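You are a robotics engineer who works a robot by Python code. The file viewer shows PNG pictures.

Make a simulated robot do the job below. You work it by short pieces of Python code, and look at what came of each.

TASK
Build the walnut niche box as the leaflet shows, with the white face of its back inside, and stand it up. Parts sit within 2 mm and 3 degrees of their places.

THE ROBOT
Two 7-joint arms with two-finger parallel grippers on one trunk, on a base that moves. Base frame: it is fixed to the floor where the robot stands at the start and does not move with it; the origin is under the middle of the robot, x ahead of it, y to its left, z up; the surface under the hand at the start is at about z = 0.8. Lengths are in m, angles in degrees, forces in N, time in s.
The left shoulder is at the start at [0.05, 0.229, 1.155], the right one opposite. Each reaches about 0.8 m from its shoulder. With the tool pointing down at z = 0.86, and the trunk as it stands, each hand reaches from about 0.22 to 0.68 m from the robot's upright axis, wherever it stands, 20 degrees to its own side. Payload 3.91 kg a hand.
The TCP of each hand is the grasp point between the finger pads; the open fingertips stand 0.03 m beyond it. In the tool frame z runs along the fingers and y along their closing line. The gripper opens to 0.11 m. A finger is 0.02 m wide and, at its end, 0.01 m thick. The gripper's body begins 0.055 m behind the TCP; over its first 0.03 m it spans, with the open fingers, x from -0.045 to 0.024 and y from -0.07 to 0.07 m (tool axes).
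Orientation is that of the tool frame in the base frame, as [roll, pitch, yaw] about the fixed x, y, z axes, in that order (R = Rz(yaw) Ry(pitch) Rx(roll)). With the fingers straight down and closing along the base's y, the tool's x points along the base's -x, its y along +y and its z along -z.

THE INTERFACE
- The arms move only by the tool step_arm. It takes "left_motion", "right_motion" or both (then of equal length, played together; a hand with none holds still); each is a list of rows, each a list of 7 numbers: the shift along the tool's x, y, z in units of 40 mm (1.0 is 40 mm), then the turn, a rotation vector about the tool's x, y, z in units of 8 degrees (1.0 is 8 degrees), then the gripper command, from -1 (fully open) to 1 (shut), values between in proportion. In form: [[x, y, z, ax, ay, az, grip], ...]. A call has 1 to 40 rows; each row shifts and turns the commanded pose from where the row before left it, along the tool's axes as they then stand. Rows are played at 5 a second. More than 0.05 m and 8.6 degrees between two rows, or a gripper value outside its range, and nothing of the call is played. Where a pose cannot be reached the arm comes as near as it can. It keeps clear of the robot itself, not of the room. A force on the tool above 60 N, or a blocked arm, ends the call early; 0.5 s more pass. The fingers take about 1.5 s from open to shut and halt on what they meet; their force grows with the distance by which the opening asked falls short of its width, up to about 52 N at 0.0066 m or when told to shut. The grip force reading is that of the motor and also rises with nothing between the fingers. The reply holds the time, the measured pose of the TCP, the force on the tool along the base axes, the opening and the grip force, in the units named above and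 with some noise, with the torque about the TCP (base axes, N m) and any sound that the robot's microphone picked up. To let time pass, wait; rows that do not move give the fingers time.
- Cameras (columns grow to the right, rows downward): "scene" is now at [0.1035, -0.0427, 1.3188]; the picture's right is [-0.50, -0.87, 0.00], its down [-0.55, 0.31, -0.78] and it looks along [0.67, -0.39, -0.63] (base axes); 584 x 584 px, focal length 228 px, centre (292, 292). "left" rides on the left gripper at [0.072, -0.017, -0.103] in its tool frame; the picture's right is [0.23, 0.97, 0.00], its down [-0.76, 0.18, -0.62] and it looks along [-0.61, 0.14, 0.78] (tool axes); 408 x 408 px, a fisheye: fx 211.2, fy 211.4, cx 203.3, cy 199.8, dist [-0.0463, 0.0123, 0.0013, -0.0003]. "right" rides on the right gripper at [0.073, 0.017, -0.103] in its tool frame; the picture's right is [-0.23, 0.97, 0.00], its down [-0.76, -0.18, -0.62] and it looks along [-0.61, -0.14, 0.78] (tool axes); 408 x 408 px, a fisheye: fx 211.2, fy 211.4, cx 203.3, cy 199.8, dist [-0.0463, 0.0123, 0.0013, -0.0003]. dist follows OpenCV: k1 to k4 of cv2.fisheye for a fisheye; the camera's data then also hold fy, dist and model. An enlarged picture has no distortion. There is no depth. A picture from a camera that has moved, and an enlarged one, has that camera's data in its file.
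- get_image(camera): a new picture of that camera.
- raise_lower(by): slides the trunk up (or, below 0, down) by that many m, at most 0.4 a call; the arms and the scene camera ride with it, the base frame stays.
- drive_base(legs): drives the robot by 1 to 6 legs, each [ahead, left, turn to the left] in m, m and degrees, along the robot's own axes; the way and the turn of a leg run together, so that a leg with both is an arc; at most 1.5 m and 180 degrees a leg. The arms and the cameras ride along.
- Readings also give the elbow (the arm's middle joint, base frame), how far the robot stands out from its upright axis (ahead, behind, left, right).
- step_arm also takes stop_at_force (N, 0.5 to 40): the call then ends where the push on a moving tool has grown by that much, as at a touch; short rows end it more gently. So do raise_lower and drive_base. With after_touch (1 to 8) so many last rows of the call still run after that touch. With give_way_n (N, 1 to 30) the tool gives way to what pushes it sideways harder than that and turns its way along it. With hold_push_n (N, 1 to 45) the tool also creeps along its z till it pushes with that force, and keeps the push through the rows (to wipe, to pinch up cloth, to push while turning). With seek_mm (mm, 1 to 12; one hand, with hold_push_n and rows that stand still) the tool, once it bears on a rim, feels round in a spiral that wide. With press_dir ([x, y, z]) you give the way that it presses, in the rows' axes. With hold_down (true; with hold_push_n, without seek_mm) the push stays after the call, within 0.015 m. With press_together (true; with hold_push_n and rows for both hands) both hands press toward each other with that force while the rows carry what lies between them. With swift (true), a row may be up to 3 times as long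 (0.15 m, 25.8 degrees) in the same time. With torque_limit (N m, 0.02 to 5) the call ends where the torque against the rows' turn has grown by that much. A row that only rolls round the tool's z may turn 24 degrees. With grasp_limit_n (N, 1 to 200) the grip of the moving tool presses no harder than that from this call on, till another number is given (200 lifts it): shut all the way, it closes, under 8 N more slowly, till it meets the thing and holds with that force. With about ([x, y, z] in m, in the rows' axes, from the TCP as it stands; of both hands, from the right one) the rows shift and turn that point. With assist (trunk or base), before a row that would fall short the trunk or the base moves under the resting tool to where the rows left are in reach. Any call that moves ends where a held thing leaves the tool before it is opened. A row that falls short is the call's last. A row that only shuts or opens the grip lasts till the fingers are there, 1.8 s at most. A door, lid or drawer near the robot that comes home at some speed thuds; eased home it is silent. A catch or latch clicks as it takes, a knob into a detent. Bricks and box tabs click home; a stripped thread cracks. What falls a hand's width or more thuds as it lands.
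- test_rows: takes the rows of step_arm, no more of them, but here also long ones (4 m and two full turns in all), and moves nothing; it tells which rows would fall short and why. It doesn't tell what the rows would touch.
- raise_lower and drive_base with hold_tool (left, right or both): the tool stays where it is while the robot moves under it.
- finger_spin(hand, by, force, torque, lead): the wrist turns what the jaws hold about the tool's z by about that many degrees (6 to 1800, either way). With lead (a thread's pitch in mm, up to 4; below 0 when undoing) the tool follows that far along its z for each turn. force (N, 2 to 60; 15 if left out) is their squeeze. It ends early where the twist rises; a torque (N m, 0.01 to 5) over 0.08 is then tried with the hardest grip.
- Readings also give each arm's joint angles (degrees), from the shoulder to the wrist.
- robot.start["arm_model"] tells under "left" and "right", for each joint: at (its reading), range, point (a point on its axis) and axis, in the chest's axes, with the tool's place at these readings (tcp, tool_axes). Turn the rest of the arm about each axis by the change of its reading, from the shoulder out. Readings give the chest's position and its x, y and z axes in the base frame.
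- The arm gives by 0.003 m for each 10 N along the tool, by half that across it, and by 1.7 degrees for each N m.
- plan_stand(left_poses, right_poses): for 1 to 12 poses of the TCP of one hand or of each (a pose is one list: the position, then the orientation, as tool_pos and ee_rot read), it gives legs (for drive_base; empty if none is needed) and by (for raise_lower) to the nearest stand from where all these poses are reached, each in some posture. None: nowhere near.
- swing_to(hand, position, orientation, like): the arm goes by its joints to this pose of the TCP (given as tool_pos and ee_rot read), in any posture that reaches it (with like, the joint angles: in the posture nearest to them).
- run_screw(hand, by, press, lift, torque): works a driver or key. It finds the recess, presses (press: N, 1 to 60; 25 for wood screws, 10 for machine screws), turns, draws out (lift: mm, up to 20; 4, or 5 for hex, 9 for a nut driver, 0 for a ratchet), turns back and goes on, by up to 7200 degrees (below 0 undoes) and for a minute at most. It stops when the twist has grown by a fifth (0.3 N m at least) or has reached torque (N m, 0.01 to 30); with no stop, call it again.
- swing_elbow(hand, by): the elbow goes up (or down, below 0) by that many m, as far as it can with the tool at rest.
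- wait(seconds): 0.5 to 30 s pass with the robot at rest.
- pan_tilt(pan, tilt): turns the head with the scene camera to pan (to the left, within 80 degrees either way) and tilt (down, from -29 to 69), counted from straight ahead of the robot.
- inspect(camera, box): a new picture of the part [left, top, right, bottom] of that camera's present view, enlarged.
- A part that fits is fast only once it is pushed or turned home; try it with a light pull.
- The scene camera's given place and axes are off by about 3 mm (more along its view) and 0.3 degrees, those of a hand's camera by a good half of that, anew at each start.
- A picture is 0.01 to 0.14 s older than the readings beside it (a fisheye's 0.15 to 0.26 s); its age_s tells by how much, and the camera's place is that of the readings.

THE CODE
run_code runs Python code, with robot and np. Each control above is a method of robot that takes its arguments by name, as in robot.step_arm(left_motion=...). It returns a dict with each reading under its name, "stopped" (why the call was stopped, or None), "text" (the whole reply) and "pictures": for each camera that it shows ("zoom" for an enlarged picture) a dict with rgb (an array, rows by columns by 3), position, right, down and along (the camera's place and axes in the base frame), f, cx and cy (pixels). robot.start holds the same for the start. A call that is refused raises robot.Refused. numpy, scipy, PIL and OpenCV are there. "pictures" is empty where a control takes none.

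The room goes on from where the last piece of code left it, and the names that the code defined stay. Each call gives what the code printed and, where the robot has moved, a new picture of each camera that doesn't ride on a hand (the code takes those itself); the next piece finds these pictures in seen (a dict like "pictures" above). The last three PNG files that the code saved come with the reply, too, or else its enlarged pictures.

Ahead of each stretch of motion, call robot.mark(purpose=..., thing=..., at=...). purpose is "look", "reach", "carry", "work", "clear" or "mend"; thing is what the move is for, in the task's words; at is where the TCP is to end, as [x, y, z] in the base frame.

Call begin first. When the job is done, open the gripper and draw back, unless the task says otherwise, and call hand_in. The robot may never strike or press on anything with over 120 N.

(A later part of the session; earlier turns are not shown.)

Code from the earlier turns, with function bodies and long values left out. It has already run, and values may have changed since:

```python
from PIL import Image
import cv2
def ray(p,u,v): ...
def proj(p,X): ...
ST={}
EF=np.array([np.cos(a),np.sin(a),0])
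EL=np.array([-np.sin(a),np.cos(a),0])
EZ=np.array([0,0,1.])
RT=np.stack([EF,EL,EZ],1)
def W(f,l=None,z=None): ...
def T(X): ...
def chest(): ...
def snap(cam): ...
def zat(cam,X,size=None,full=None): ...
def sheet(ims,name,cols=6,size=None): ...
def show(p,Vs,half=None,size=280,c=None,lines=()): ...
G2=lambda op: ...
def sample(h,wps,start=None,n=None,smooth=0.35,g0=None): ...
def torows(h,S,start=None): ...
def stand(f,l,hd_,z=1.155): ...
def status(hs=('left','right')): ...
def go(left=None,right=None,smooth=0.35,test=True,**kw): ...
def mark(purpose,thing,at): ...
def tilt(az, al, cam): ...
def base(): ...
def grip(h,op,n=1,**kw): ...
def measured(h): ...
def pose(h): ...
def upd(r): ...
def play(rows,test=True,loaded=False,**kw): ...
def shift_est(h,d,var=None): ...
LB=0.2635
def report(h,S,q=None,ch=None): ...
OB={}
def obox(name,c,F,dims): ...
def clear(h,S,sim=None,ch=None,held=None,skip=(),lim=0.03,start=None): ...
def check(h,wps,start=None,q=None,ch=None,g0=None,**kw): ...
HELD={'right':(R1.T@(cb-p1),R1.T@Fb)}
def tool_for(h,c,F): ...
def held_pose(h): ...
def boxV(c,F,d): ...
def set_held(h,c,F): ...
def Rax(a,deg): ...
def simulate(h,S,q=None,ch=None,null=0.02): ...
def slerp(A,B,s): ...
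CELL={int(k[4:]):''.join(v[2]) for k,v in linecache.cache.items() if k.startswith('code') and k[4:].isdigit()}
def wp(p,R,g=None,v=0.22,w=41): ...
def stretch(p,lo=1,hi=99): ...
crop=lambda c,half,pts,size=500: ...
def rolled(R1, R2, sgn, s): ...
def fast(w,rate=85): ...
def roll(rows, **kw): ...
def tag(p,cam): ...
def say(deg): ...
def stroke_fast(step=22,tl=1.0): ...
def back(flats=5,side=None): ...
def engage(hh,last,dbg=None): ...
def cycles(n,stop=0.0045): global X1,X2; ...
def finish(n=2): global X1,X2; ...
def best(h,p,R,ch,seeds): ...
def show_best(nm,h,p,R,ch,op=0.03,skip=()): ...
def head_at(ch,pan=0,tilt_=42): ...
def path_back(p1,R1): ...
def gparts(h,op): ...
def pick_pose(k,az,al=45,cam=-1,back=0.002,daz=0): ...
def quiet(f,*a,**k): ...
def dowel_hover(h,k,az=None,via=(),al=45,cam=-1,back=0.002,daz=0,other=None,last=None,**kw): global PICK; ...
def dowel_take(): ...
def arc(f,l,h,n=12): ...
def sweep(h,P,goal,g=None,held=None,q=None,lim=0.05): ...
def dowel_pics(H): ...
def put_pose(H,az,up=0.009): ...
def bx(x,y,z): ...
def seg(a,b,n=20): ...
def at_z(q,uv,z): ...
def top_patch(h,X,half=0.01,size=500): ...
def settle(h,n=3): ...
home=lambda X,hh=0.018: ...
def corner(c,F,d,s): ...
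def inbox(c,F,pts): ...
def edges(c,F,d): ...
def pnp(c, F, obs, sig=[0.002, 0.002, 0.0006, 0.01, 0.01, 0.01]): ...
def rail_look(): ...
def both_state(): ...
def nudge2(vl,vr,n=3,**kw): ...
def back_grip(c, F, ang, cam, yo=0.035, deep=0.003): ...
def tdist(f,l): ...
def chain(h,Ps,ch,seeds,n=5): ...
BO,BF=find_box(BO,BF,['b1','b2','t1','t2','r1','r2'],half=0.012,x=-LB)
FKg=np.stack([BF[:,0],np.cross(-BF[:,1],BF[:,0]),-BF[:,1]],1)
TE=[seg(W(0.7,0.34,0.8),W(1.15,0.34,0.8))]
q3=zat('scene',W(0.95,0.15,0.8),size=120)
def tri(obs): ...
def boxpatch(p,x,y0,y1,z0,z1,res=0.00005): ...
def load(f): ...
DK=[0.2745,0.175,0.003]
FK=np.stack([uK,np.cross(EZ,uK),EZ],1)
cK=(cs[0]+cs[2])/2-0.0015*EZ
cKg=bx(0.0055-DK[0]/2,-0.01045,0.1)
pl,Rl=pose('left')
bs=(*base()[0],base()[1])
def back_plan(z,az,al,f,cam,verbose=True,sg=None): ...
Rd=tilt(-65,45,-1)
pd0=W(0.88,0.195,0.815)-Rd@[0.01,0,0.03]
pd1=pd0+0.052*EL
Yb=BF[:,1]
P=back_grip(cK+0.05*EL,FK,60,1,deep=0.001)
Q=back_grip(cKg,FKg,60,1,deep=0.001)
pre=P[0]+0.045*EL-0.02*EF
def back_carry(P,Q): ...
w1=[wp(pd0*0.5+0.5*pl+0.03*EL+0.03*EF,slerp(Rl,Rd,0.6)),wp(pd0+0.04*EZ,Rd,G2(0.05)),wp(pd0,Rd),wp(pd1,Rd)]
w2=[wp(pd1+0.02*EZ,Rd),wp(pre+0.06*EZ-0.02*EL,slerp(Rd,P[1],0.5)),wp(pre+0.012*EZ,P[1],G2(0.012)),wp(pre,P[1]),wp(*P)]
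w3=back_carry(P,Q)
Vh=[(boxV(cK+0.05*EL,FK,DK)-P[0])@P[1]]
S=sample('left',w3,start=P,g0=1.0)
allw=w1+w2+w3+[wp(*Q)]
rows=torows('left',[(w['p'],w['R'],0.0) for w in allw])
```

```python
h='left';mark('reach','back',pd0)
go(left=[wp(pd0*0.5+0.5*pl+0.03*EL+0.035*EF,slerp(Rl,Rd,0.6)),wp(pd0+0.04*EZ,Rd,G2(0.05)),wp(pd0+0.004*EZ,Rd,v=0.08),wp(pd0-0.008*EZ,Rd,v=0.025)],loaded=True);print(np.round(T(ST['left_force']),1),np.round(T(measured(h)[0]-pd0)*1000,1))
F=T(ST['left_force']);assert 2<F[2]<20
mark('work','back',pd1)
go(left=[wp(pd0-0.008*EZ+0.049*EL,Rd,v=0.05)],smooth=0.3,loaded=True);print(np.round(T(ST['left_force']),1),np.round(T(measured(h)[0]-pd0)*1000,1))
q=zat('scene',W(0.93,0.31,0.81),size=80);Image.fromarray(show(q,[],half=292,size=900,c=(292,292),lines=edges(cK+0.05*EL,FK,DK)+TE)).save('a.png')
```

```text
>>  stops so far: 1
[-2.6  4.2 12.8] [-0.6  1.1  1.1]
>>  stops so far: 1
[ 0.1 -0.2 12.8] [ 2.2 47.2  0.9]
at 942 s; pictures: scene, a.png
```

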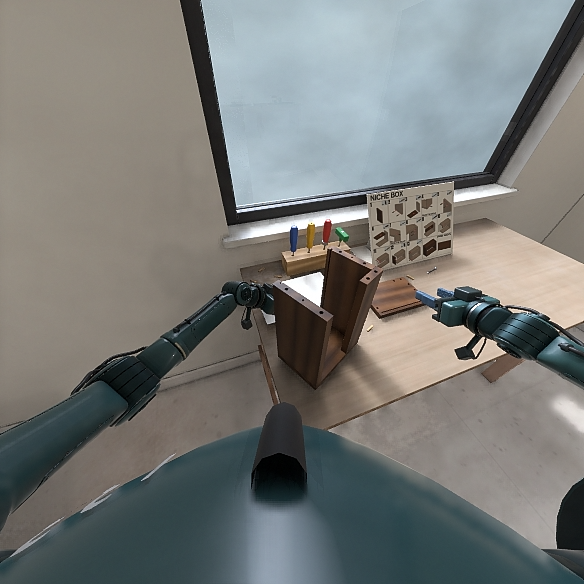

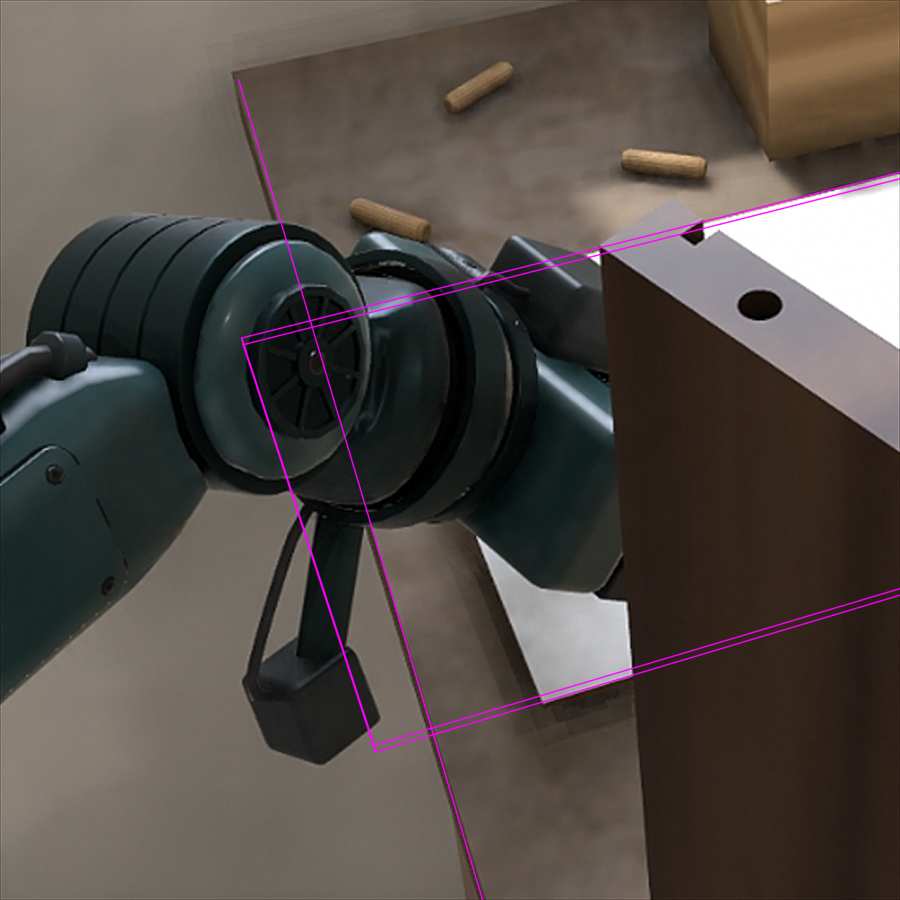

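```python
print(np.round(T(at_z(q,crop((292,292),292,[(544,702)],900)[0],0.815)),4));status(['left'])
pz=snap('left');Image.fromarray(cv2.resize(pz['rgb'][::-1,::-1],(1020,1020),interpolation=cv2.INTER_CUBIC)).save('a.png')
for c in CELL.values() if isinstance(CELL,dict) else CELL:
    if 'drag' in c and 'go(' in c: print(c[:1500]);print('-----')
```

```text
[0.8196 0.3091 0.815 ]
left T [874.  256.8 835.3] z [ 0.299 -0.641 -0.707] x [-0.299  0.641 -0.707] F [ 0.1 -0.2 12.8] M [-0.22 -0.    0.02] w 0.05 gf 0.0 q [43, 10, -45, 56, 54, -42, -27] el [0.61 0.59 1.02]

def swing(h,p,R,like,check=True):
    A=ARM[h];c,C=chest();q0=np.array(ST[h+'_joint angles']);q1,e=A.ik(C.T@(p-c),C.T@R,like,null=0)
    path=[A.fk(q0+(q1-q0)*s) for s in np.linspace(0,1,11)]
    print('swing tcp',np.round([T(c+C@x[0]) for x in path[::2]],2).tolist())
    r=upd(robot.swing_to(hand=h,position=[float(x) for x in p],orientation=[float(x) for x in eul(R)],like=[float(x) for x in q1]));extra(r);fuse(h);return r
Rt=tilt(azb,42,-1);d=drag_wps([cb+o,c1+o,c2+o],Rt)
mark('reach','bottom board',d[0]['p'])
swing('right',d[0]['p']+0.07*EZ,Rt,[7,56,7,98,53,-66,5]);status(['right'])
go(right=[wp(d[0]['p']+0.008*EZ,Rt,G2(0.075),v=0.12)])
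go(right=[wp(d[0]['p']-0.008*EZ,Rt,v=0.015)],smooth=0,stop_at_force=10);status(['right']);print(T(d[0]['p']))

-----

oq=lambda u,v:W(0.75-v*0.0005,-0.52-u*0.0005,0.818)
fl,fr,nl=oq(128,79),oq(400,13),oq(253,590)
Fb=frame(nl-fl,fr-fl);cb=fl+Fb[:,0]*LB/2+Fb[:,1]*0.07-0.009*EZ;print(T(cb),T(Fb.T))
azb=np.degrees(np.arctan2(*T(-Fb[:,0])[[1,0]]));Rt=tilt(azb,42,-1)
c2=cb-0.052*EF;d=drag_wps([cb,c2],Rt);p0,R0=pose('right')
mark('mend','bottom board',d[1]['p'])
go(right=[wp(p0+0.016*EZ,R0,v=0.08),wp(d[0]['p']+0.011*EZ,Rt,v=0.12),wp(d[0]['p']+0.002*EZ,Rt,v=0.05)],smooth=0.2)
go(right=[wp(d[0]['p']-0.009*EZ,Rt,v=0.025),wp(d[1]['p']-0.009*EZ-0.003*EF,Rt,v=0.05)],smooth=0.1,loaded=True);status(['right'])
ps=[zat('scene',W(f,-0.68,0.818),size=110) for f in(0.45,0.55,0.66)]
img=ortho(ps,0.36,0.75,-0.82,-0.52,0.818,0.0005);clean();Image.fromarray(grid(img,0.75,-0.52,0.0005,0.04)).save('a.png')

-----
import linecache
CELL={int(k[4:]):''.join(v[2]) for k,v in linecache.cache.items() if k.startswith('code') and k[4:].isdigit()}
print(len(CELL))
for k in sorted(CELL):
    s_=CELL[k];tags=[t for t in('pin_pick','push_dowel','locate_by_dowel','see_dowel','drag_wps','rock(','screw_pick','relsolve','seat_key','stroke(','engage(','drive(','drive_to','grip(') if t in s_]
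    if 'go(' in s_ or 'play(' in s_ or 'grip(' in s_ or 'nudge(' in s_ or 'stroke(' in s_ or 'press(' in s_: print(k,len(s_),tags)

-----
at 942 s; pictures: a.png
```

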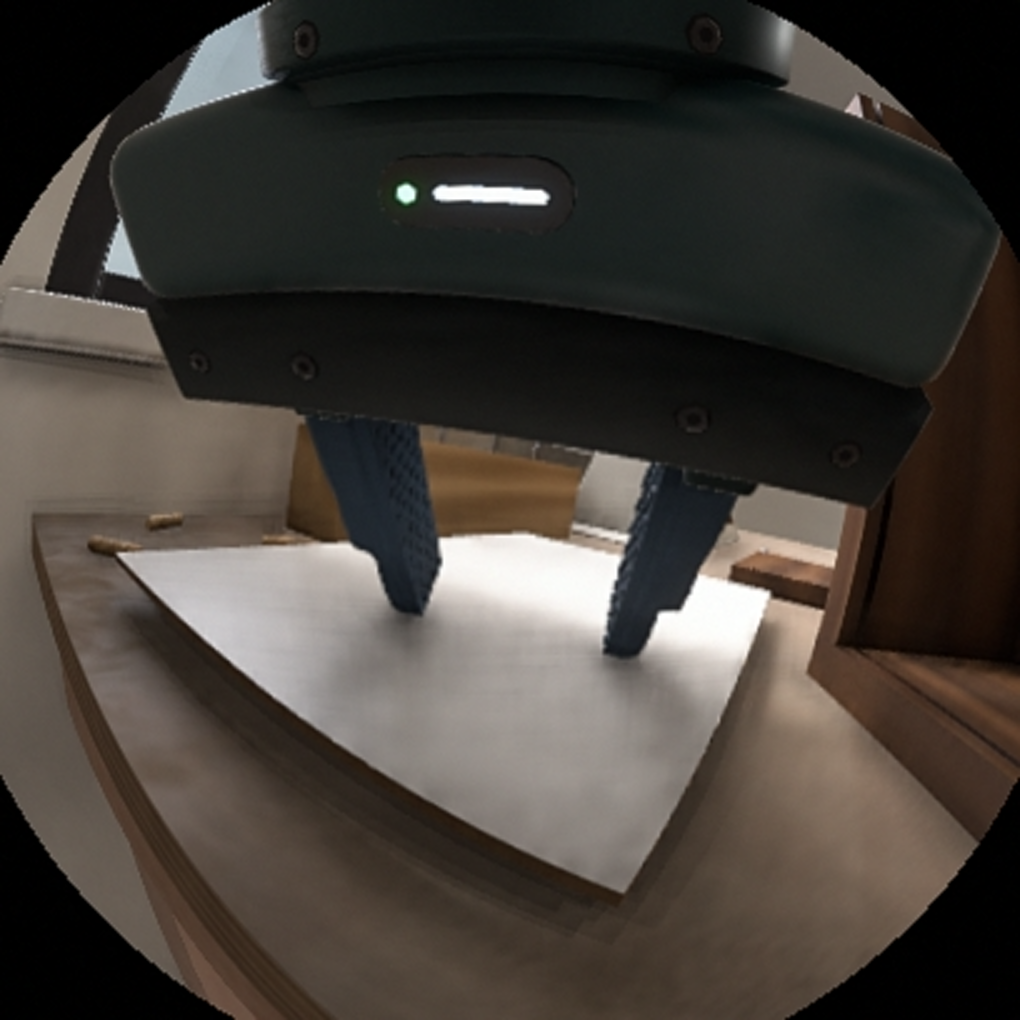

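```python
cK=cK+W(np.array([-0.0005,0.001,0]));obox('back',cK,FK,DK)
qn=np.array(ST['left_joint angles'],float);pl,Rl=measured('left')
for ang,yo in((28,0.04),(33,0.04),(33,0.06),(38,0.04)):
    P=back_grip(cK+0.012*EZ,FK,ang,1,yo=yo,deep=-0.006);Q=back_grip(cKg,FKg,ang,1,yo=yo,deep=-0.006);pre=(P[0]-0.035*P[1][:,2],P[1])
    allw=[wp(pl+0.03*EZ,Rl),wp(pre[0]+0.05*EZ,slerp(Rl,P[1],0.6)),wp(*pre,G2(0.02)),wp(*P)]+back_carry(P,Q)+[wp(*Q)]
    print('==',ang,yo,np.round(T(P[0]),3));S=sample('left',allw,start=(pl,Rl));s=simulate('left',S,qn,null=0.1);print(round(s['err']*1000,1),round(s['margin']),np.round(s['q'][[14,-18,-9,-1]]).astype(int).tolist(),np.round(T(s['elbow'][-9]),2))
    print(robot.test_rows(left_motion=torows('left',[(w['p'],w['R'],0.0) for w in allw]))['text']);clear('left',[(*P,G2(0.003))],lim=0.015,skip=('back',));clear('left',[(*Q,G2(0.003))],lim=0.03)
```

```text
== 28 0.04 [0.86  0.316 0.826]
0.0 11 [[28, 18, -46, 53, -3, 29, -55], [132, 35, -135, 93, 6, 17, -9], [135, 16, -99, 71, -56, 79, 14], [105, 24, -103, 102, -95, 58, 38]] [0.61 0.62 1.44]
every row is in reach
left clear: body-table 0@0, finger-table 5@0
left clear: finger-xbot 26@0
== 33 0.04 [0.86  0.316 0.826]
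0.0 4 [[23, 14, -34, 57, -16, 25, -52], [135, 34, -138, 96, 23, 10, -24], [137, 19, -102, 76, -55, 71, 15], [105, 26, -103, 106, -101, 53, 42]] [0.61 0.63 1.45]
every row is in reach
left clear: body-table -1@0, finger-table 5@0
left clear: finger-xbot 25@0
== 33 0.06 [0.88  0.317 0.826]
0.1 8 [[28, 14, -38, 50, -9, 27, -55], [132, 34, -136, 92, 16, 13, -18], [135, 15, -102, 71, -56, 72, 14], [104, 23, -103, 101, -99, 53, 40]] [0.61 0.61 1.45]
every row is in reach
left clear: body-table -1@0, finger-table 5@0
left clear: all > 30
== 38 0.04 [0.86  0.316 0.826]
0.0 0 [[18, 8, -23, 60, -30, 22, -48], [134, 36, -135, 100, 44, 3, -46], [135, 22, -99, 82, -61, 67, 19], [102, 28, -102, 109, -108, 51, 46]] [0.62 0.65 1.44]
every row is in reach
left clear: body-table -1@0, finger-table 5@0
left clear: finger-xbot 24@0
at 942 s; pictures: scene
```

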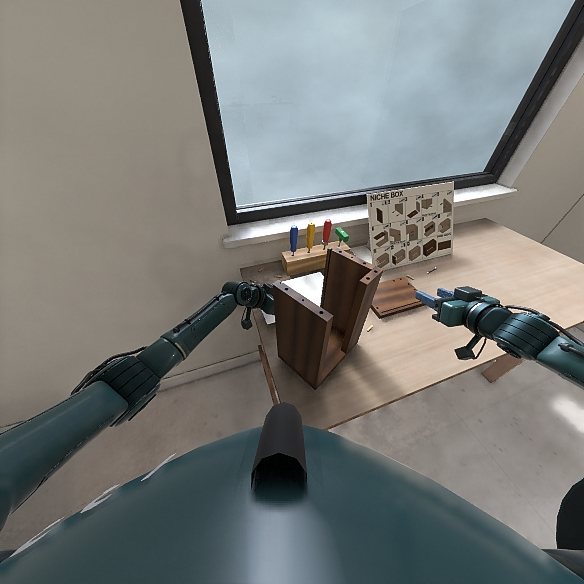

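```python
ANG=28;aK=FK@[np.cos(np.radians(ANG)),np.sin(np.radians(ANG)),0];EK=cK+FK@[-DK[0]/2,-DK[1]/2+0.048,0];OPK=0.016
def scoop(s,zp,th):
    t=np.radians(th);z=np.cos(t)*aK-np.sin(t)*EZ;y=np.sin(t)*aK+np.cos(t)*EZ;R=np.stack([np.cross(y,z),y,z],1);X=EK+s*aK;X[2]=zp;return X-R@[0,-OPK/2,0.03],R
A0=scoop(-0.016,0.8125,14);pl,Rl=pose('left')
w=[wp(pl+0.025*EZ,Rl,v=0.08),wp(A0[0]+0.045*EZ-0.03*aK-0.03*EL,slerp(Rl,A0[1],0.45),G2(0.03)),wp(A0[0]+0.02*EZ-0.015*aK,A0[1],G2(OPK))]
w=[w[0]]+fast(w[1:],60)+[wp(*A0,v=0.04)]
s=check('left',w,lim=0.025,skip=('apron','leg'));assert s['err']<0.001
mark('mend','back',A0[0]);r=go(left=w,swift=True,loaded=True);upd(robot.wait(seconds=0.8));settle('left');status(['left']);print(np.round(T(pose('left')[0]-A0[0])*1000,1))
def fingers(h): p,R=pose(h);return [p+V@R.T for V in gparts(h,ST[h+'_grip_width'])[:4]]
pz=zat('left',EK,size=90);q=zat('scene',EK,size=40)
sheet([show(stretch(pz),[],half=204,size=700,c=(204,204)),show(stretch(pz),fingers('left')[:2],half=204,size=700,c=(204,204),lines=edges(cK,FK,DK)),show(q,fingers('left')[:2],half=292,size=700,c=(292,292),lines=edges(cK,FK,DK)+TE)],'a.png',cols=3)
```

```text
left n 15 err 0.0 margin 33 elbow z min 1.01 q end [33, 32, -64, 68, 16, 12, -60]
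left clear: finger-back -1@0, finger-batten-1 -1@0, finger-table 3@14
>>  stops so far: 1
left T [846.3 348.6 828.8] z [ 0.487 -0.839 -0.244] x [ 0.864  0.503 -0.003] F [ 0.7 -0.6  0.8] M [-0.01 -0.02  0.02] w 0.0159 gf 0.1 q [32, 32, -64, 69, 17, 12, -61] el [0.58 0.71 1.01]
[0.1 1.  1.3]
at 946 s; pictures: scene
```

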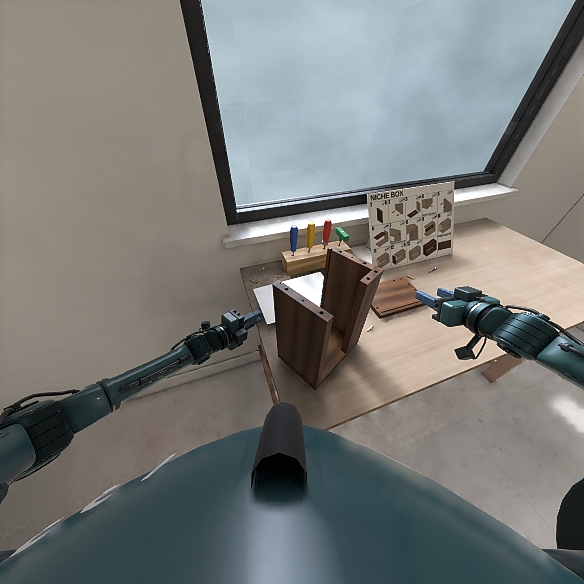

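View /workdir/runs/start0/a.png

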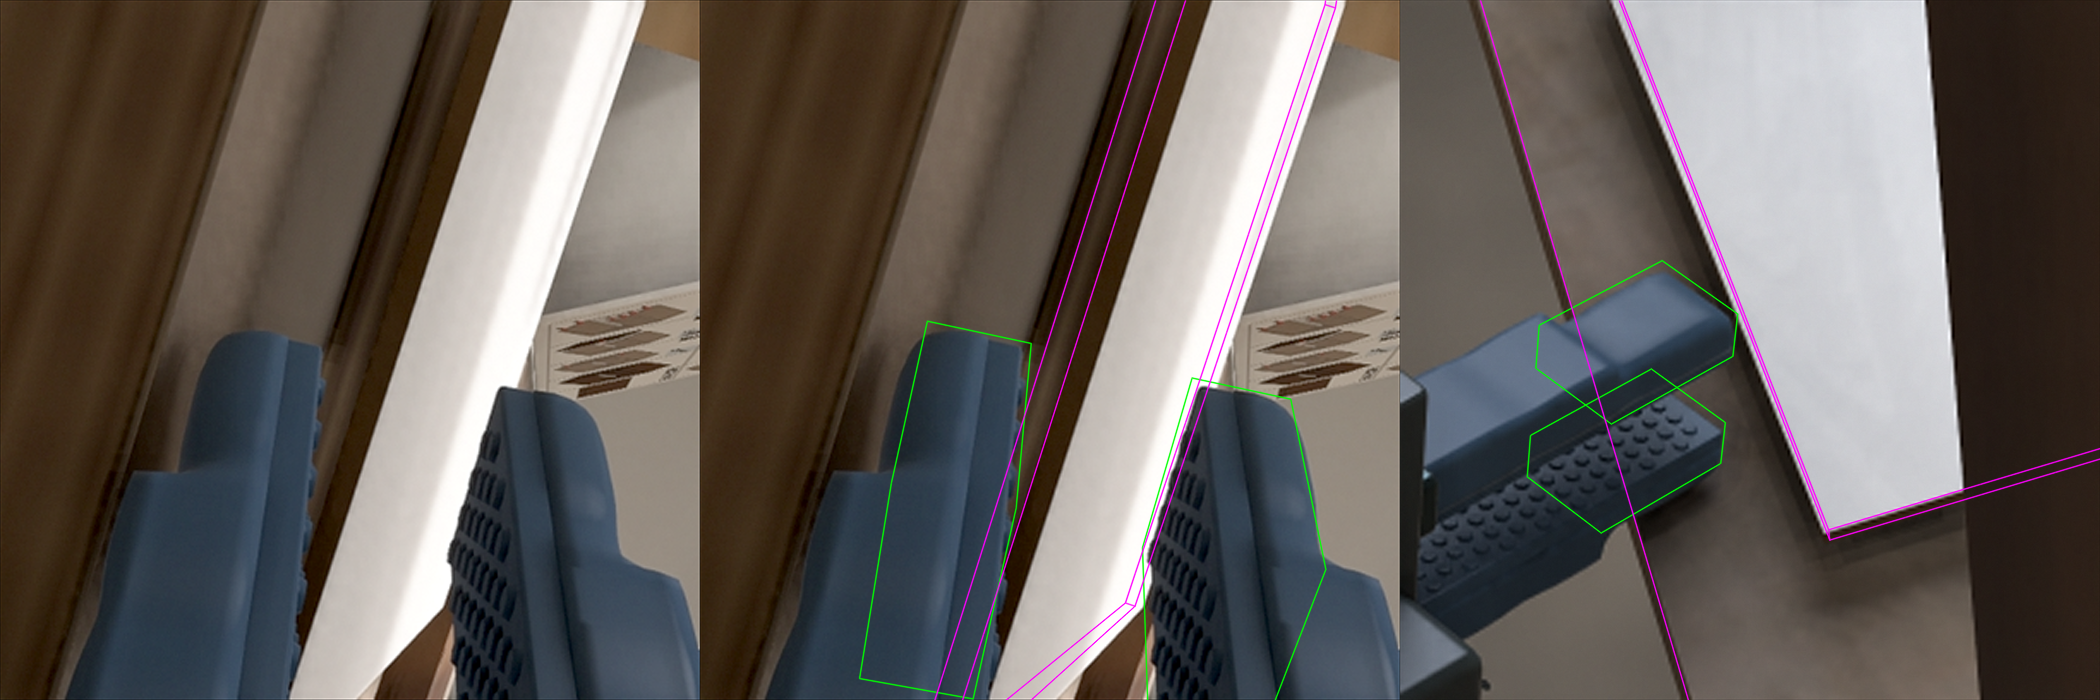

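```python
im=show(stretch(pz),[],half=204,size=700,c=(204,204))
def on_plane(p,uv,X0,n):
    o,d=ray(p,*uv);return o+d*((X0-o)@n)/(d@n)
cr=lambda pts:crop((204,204),204,pts,700)
print('table edge',[np.round(T(on_plane(pz,uv,W(0,0.3395,0),EL)),4) for uv in cr([(262,2),(160,352)])])
print('panel top',[np.round(T(on_plane(pz,uv,EK,FK[:,0])),4) for uv in cr([(511,2),(400,365),(303,675)])])
print('panel under',[np.round(T(on_plane(pz,uv,EK,FK[:,0])),4) for uv in cr([(481,2),(365,350)])])
p1,R1=pose('left')
for nm,uv in(('tip pad',(322,348)),('tip back',(215,345)),('step in',(181,472)),('step out',(133,473)),('thick',(70,700))):
    X=on_plane(pz,cr([uv])[0],p1+R1@[0.01,0,0],R1[:,0]);print(nm,np.round(R1.T@(X-p1)*1000,1),round(X[2],4))
Image.fromarray(show(stretch(pz),[],half=204,size=1000,c=(204,204),lines=edges(cK,FK,DK)+[seg(W(0.8,0.3395,0.8),W(1.0,0.3395,0.8))])).save('b.png')
```

```text
table edge [array([0.8938, 0.3395, 0.8004]), array([0.8623, 0.3395, 0.8009])]
panel top [array([0.909 , 0.3116, 0.8176]), array([0.8703, 0.3103, 0.8182]), array([0.8346, 0.309 , 0.8185])]
panel under [array([0.9081, 0.3116, 0.8146]), array([0.8706, 0.3103, 0.814 ])]
tip pad [10.  -8.8 28.6] 0.8133
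tip back [ 10.  -18.6  24.5] 0.8048
step in [ 10.  -18.9   1.3] 0.8101
step out [ 10.  -22.5  -0.2] 0.807
thick [ 10.  -22.4 -28.6] 0.8141
at 946 s; pictures: b.png
```

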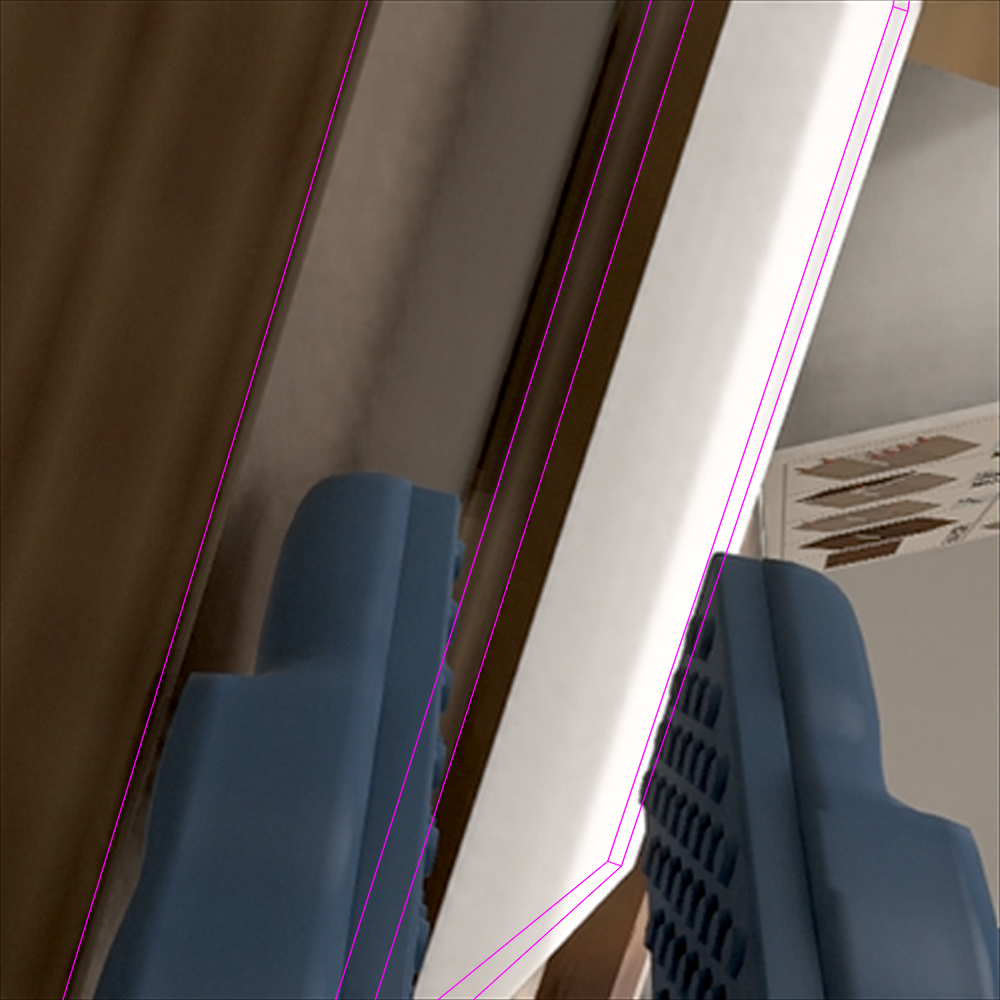

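```python
shift_est('left',-0.0006*EZ)
cs=[at_z(ps_,crop((292,292),292,[uv],900)[0],0.8175) for ps_,uv in((q3,(207,706)),(q3,(104,441)),(q3,(607,315)))];print([np.round(T(c),4) for c in cs],np.linalg.norm(cs[0]-cs[1]),np.linalg.norm(cs[1]-cs[2]))
DK=[0.2735,0.174,0.003];cK=(cs[0]+cs[2])/2-0.0015*EZ+W(np.array([-0.0005,0.001,0]));obox('back',cK,FK,DK);EK=cK+FK@[-DK[0]/2,-DK[1]/2+0.048,0]
Rt_=Rax(FK[:,1],3.6);Rt_=Rt_ if (Rt_@-FK[:,0])[2]>0 else Rt_.T;pv=cK+FK@[0.09,0,-0.0015];cKt=pv+Rt_@(cK-pv);FKt=Rt_@FK
P=back_grip(cKt,FKt,ANG,1,yo=0.048,deep=0.0);print(np.round(T(P[0]),4),np.round(RT.T@P[1],3).T.tolist())
w=[wp(*scoop(-0.010,0.8112,13),v=0.03),wp(*scoop(0.004,0.8115,12),v=0.03),wp(*scoop(0.012,0.8155,7),v=0.03,w=15),wp(P[0]-0.006*aK,P[1],v=0.03,w=15),wp(*P,v=0.03)]
s=check('left',w,lim=0.012,skip=('apron','leg','back'))
mark('reach','back',P[0]);r=go(left=w,smooth=0.2,stop_at_force=8);print(r['stopped']);status(['left'])
q=zat('scene',EK+0.02*EF,size=70);Image.fromarray(show(q,fingers('left')[:2],half=292,size=800,c=(292,292),lines=edges(cK,FK,DK)+TE)).save('a.png')
```

```text
[array([0.8184, 0.3082, 0.8175]), array([0.9931, 0.314 , 0.8175]), array([1.002 , 0.0404, 0.8175])] 0.17480126675662752 0.27381225150225735
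[0.8659 0.31   0.8302] [[0.866, 0.499, 0.029], [0.002, -0.063, 0.998], [0.5, -0.864, -0.055]]
left n 10 err 0.0 margin 44 elbow z min 0.99 q end [34, 21, -60, 51, 15, 27, -65]
left clear: finger-table 1@3, body-table 6@8
>>  stops so far: 1
None
left T [866.3 309.6 830. ] z [ 0.495 -0.867 -0.055] x [0.869 0.494 0.029] F [ 0.4 -0.   0.1] M [0.03 0.01 0.  ] w 0.0159 gf 0.8 q [34, 20, -60, 50, 15, 28, -65] el [0.58 0.65 1.  ]
at 948 s; pictures: scene, a.png
```

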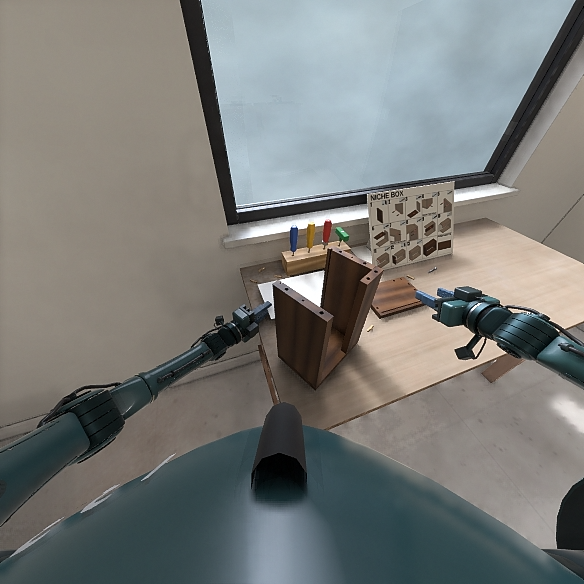

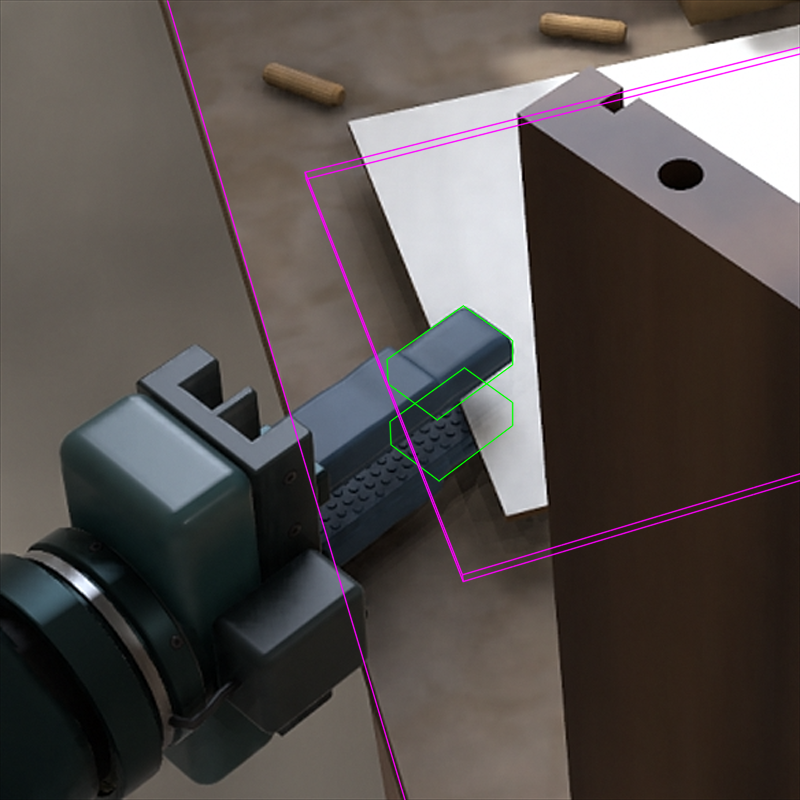

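```python
cs=[at_z(q,crop((292,292),292,[uv],800)[0],z) for uv,z in(((506,514),0.8255),((349,123),0.8255))];print([np.round(T(c),4) for c in cs],np.linalg.norm(cs[0]-cs[1]))
v_=(cs[1]-cs[0])/np.linalg.norm(cs[1]-cs[0]);u_=np.cross(v_,EZ);FK=np.stack([u_,v_,EZ],1);cK=(cs[0]+cs[1])/2+u_*DK[0]/2;cK[2]=0.816;print(np.round(T(cK),4),np.round(T(u_),3))
p1,R1=pose('left');tipc=p1+R1@[0,0,0.03];print('tip in panel',np.round(FK.T@(tipc-cK)+[DK[0]/2,DK[1]/2,0],4))
```

```text
[array([0.8283, 0.2931, 0.8255]), array([1.0014, 0.2977, 0.8255])] 0.173190439851724
[0.9185 0.1587 0.816 ] [ 0.026 -1.     0.   ]
tip in panel [0.0109 0.053  0.0123]
at 948 s; pictures: none, as the robot has not moved
```

```python
grip('left',None);print(ST['left_grip_width'],np.round(T(ST['left_force']),1))
p1,R1=pose('left');z=R1[:,2]*[1,1,0];z/=np.linalg.norm(z);Rf=np.stack([np.cross(EZ,z),EZ,z],1)
pf=p1+0.060*EL;pf[2]=0.8163
mark('mend','back',pf)
w=[wp(p1+0.035*EL-0.002*EZ,slerp(R1,Rf,0.2),v=0.07),wp(pf+0.004*EZ-0.004*EL,slerp(R1,Rf,0.8),v=0.06),wp(pf,Rf,v=0.03)]
check('left',w,lim=0.012,skip=('apron','leg','back'));go(left=w,smooth=0.25);status(['left'])
q=zat('scene',EK+0.03*EF+0.03*EL,size=80);Image.fromarray(show(q,fingers('left')[:2],half=292,size=800,c=(292,292),lines=edges(cK+0.06*EL,FK,DK)+TE)).save('a.png')
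```

```text
>>  stops so far: 1
0.0021 [0.6 0.4 0.4]
left n 8 err 0.0 margin 44 elbow z min 0.99 q end [31, 25, -59, 48, 15, 38, -62]
left clear: finger-table 3@7, body-table 5@0
>>  stops so far: 1
left T [866.  369.3 816.1] z [ 0.499 -0.867 -0.001] x [0.867 0.499 0.002] F [-0.6 -0.1 -0.3] M [-0.    0.08  0.01] w 0.0021 gf 52.2 q [31, 25, -58, 49, 15, 38, -62] el [0.57 0.68 0.99]
at 950 s; pictures: scene, a.png
```

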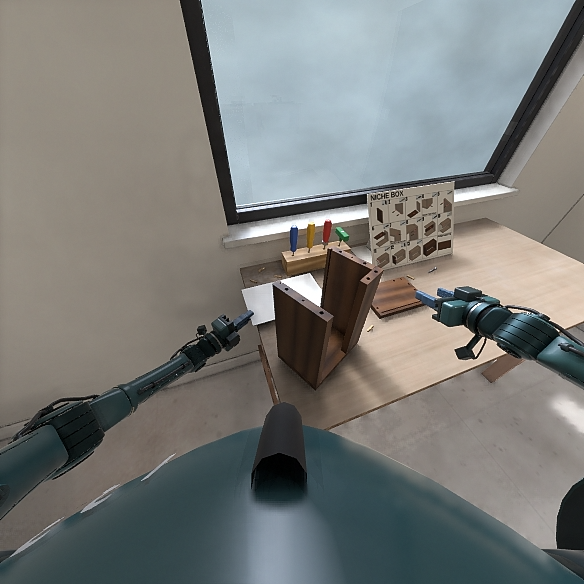

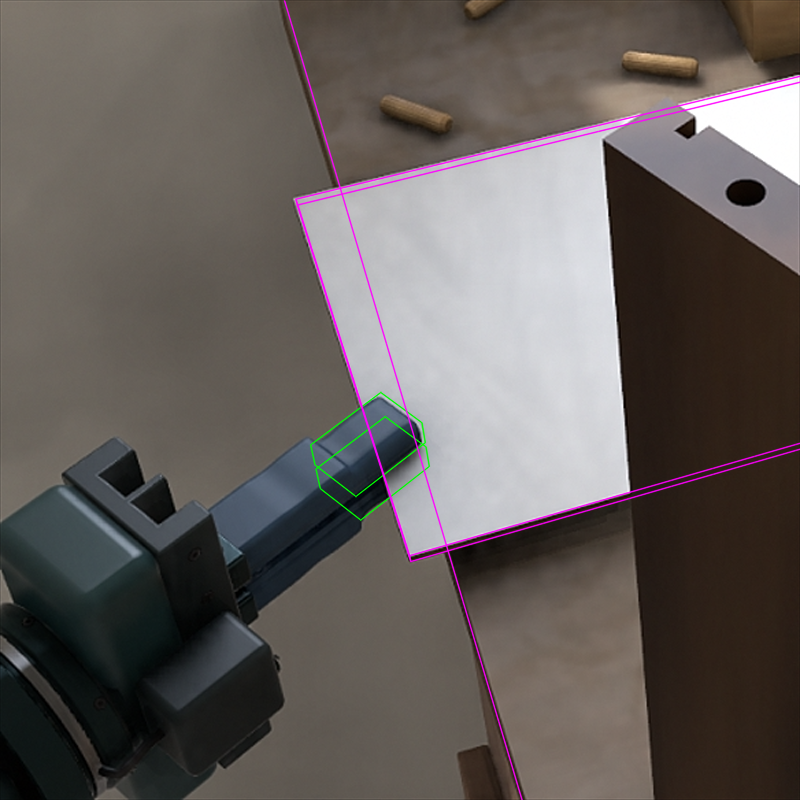

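```python
cK=cK+0.06*EL;obox('back',cK,FK,DK)
p1,R1=pose('left');mark('reach','back',p1+0.022*R1[:,2]);g=G2(0.0075)
play({'left':[[0,0,0,0,0,0,g],[0,0,0.18,0,0,0,g],[0,0,0.2,0,0,0,g],[0,0,0.17,0,0,0,g],[0,0,0,0,0,0,1.0]]},test=False);upd(robot.wait(seconds=0.5));settle('left');status(['left'])
q=zat('scene',EK+0.03*EF+0.03*EL,size=80);Image.fromarray(show(q,fingers('left')[:2],half=292,size=800,c=(292,292),lines=edges(cK,FK,DK)+TE)).save('a.png')
```

```text
>>  stops so far: 1
left T [876.2 350.1 816.5] z [ 0.498 -0.867 -0.001] x [0.867 0.498 0.002] F [-0.5  0.3 -0.2] M [ 0.07  0.03 -0.05] w 0.0021 gf 52.2 q [34, 21, -60, 42, 14, 39, -61] el [0.58 0.65 0.99]
at 953 s; pictures: scene, a.png
```

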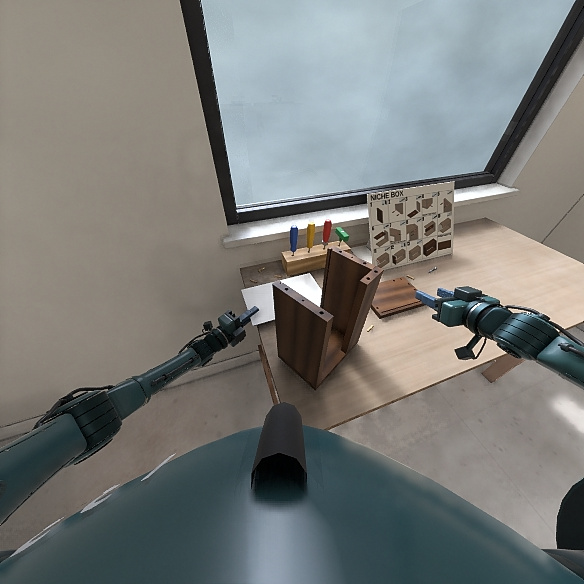

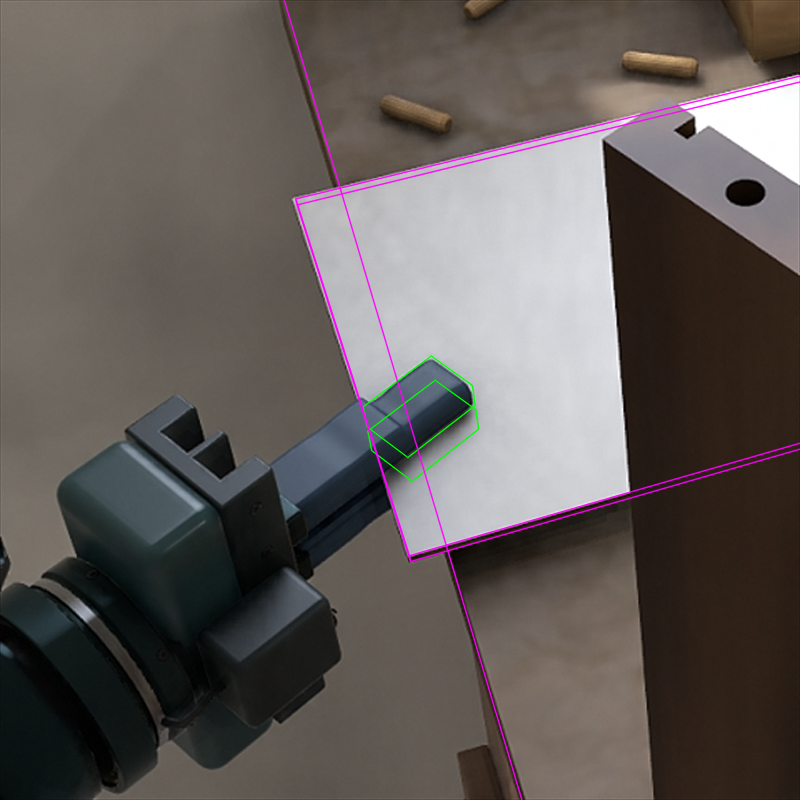

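```python
set_held('left',cK+0.0004*EL,FK);print(np.round(HELD['left'][0]*1000,1))
cKg=bx(0.006-DK[0]/2,-0.01045,0.1);P=pose('left');Q=tool_for('left',cKg,FKg);Vh=[(boxV(*held_pose('left'),DK)-P[0])@P[1]];UP=0.2695
print('white faces az',np.degrees(np.arctan2(*T(FKg[:,2])[[1,0]])),'front faces',np.degrees(np.arctan2(*T(-BF[:,1])[[1,0]])))
def back_carry(P,Q):
    at=lambda a,z,t,off=0:wp(np.r_[(P[0]*(1-a)+a*Q[0]+off)[:2],z],slerp(P[1],Q[1],t))
    return [wp(P[0]+0.04*EZ+0.004*EL,P[1],v=0.1),at(0,1.08,0.10,0.01*EL),at(0.12,1.25,0.42),at(0.5,1.37,0.8),wp(Q[0]+(UP+0.03)*EZ+0.025*Yb,Q[1]),wp(Q[0]+(UP+0.01)*EZ,Q[1],v=0.06)]
w3=back_carry(P,Q);S=sample('left',w3);s=report('left',S);clear('left',S,s,held=Vh,skip=('back','batten1','batten-1','apron','leg'),lim=0.05)
print(robot.test_rows(left_motion=torows('left',S))['text']);print(np.round(s['q'][::2]).astype(int))
```

```text
[-28.5  -0.3 134.7]
white faces az -153.22026052141825 front faces -153.22026052141825
left n 24 err 0.0 margin 4 elbow z min 0.99 q end [149, 10, -124, 74, -33, 66, 4]
left clear: held-xtop -6@10, finger-table 6@0, held-xbot 10@23, held-table 20@0, held-rack 31@1, body-table 36@0, held-xA 36@0, held-drivers 50@2
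every row is in reach
[[  34   22  -59   45   14   37  -61]
 [  33   29  -58   60   15   29  -61]
 [  37   39  -60   78   15   16  -57]
 [  49   48  -67   91   16    7  -49]
 [  79   54  -92   97   17    4  -38]
 [ 118   47 -127   97   15   12  -25]
 [ 138   35 -141   91    8   24  -13]
 [ 145   27 -143   85   -2   37   -6]
 [ 149   20 -139   76  -12   52   -3]
 [ 150   13 -133   70  -20   63   -3]
 [ 150    8 -129   69  -27   68   -2]
 [ 149    9 -125   73  -31   66    3]]
at 953 s; pictures: scene
```

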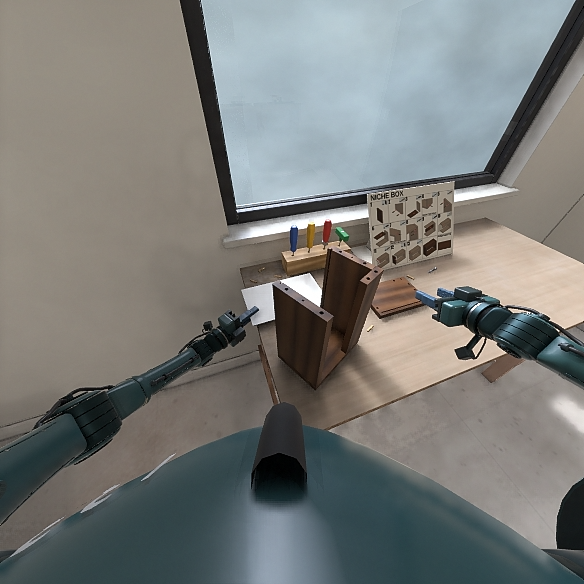

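```python
def back_carry(P,Q):
    at=lambda a,z,t,off=0:wp(np.r_[(P[0]*(1-a)+a*Q[0]+off)[:2],z],slerp(P[1],Q[1],t))
    return [wp(P[0]+0.04*EZ+0.004*EL,P[1],v=0.1),at(0,1.12,0.0,0.02*EL+0.01*EF),at(0.05,1.28,0.28,0.01*EL),at(0.4,1.38,0.72),wp(Q[0]+(UP+0.035)*EZ+0.025*Yb,Q[1]),wp(Q[0]+(UP+0.008)*EZ,Q[1],v=0.06)]
w3=back_carry(P,Q);S=sample('left',w3);s=report('left',S);o=clear('left',S,s,held=Vh,skip=('back','batten1','batten-1','apron','leg'),lim=0.05)
o2=clear('left',S[3:-4],None,held=Vh,skip=('back','batten1','batten-1','apron','leg'),lim=0.05)
if min(v[0] for v in o2.values())>0.02:
    mark('carry','back',Q[0]);r=go(left=w3);print(r['stopped']);OB.pop('back');upd(robot.wait(seconds=1.2));settle('left');status(['left']);print(np.round(T(pose('left')[0]-w3[-1]['p'])*1000,1))
```

```text
left n 26 err 0.0 margin 1 elbow z min 0.99 q end [149, 10, -124, 74, -33, 65, 4]
left clear: finger-table 6@0, held-xtop 8@25, held-xbot 8@25, held-table 21@0, held-rack 30@2, body-table 36@0, held-xA 36@0, held-drivers 43@5
left clear: held-xbot 33@18, held-xtop 37@18, held-drivers 43@2, held-rack 44@0
>>  stops so far: 1
None
left T [ 726.1  250.6 1358.6] z [ 0.215 -0.428 -0.878] x [ 0.397 -0.783  0.478] F [ 0.1 -0.3 -0.8] M [0.09 0.02 0.01] w 0.0021 gf 51.9 q [148, 10, -122, 75, -35, 66, 6] el [0.57 0.61 1.49]
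[0.2 2.1 0.3]
at 960 s; pictures: scene
```

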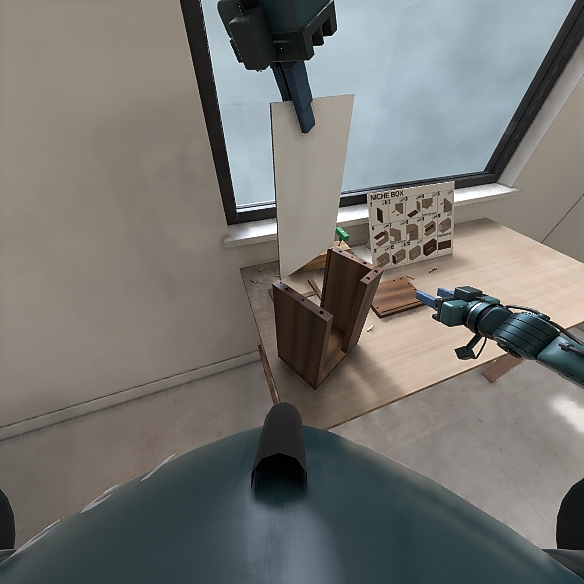

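```python
def groove_lines():
    o=[]
    for z0,z1 in((0.018,0.012),(0.182,0.188)): o.append(np.array([bx(-LB,y,z) for y,z in((-0.0124,z0),(-0.0124,z1),(-0.0085,z1),(-0.0085,z0))]))
    return o
def back_pics(c0,F0,ov=True,hand=True):
    full=snap('scene');out={}
    for nm,s_ in(('ln',[1,-1,1]),('lf',[1,1,1]),('un',[-1,-1,1]),('uf',[-1,1,1])):
        X=corner(c0,F0,DK,s_);p=zat('scene',X,size=24,full=full);out[nm]=(p,proj(p,X)[0],0.015*p['f']/np.linalg.norm(X-p['position']))
    if hand:
        fz=snap('left')
        for nm,s_ in(('hn',[1,-1,1]),('hf',[1,1,1])):
            X=corner(c0,F0,DK,s_);p=zat('left',X,size=24,full=fz);out[nm]=(p,proj(p,X)[0],0.02*p['f']/np.linalg.norm(X-p['position']))
    ims=[show(stretch(p),[],half=hf,size=600,c=c,lines=(edges(c0,F0,DK)+groove_lines()) if ov else []) for p,c,hf in out.values()];sheet(ims,'a.png',cols=3);return out
c0,F0=held_pose('left');BP=back_pics(c0,F0)
pz=snap('left');Image.fromarray(cv2.resize(pz['rgb'],(816,816),interpolation=cv2.INTER_CUBIC)).save('b.png')
```

```text
at 960 s; pictures: a.png, b.png
```

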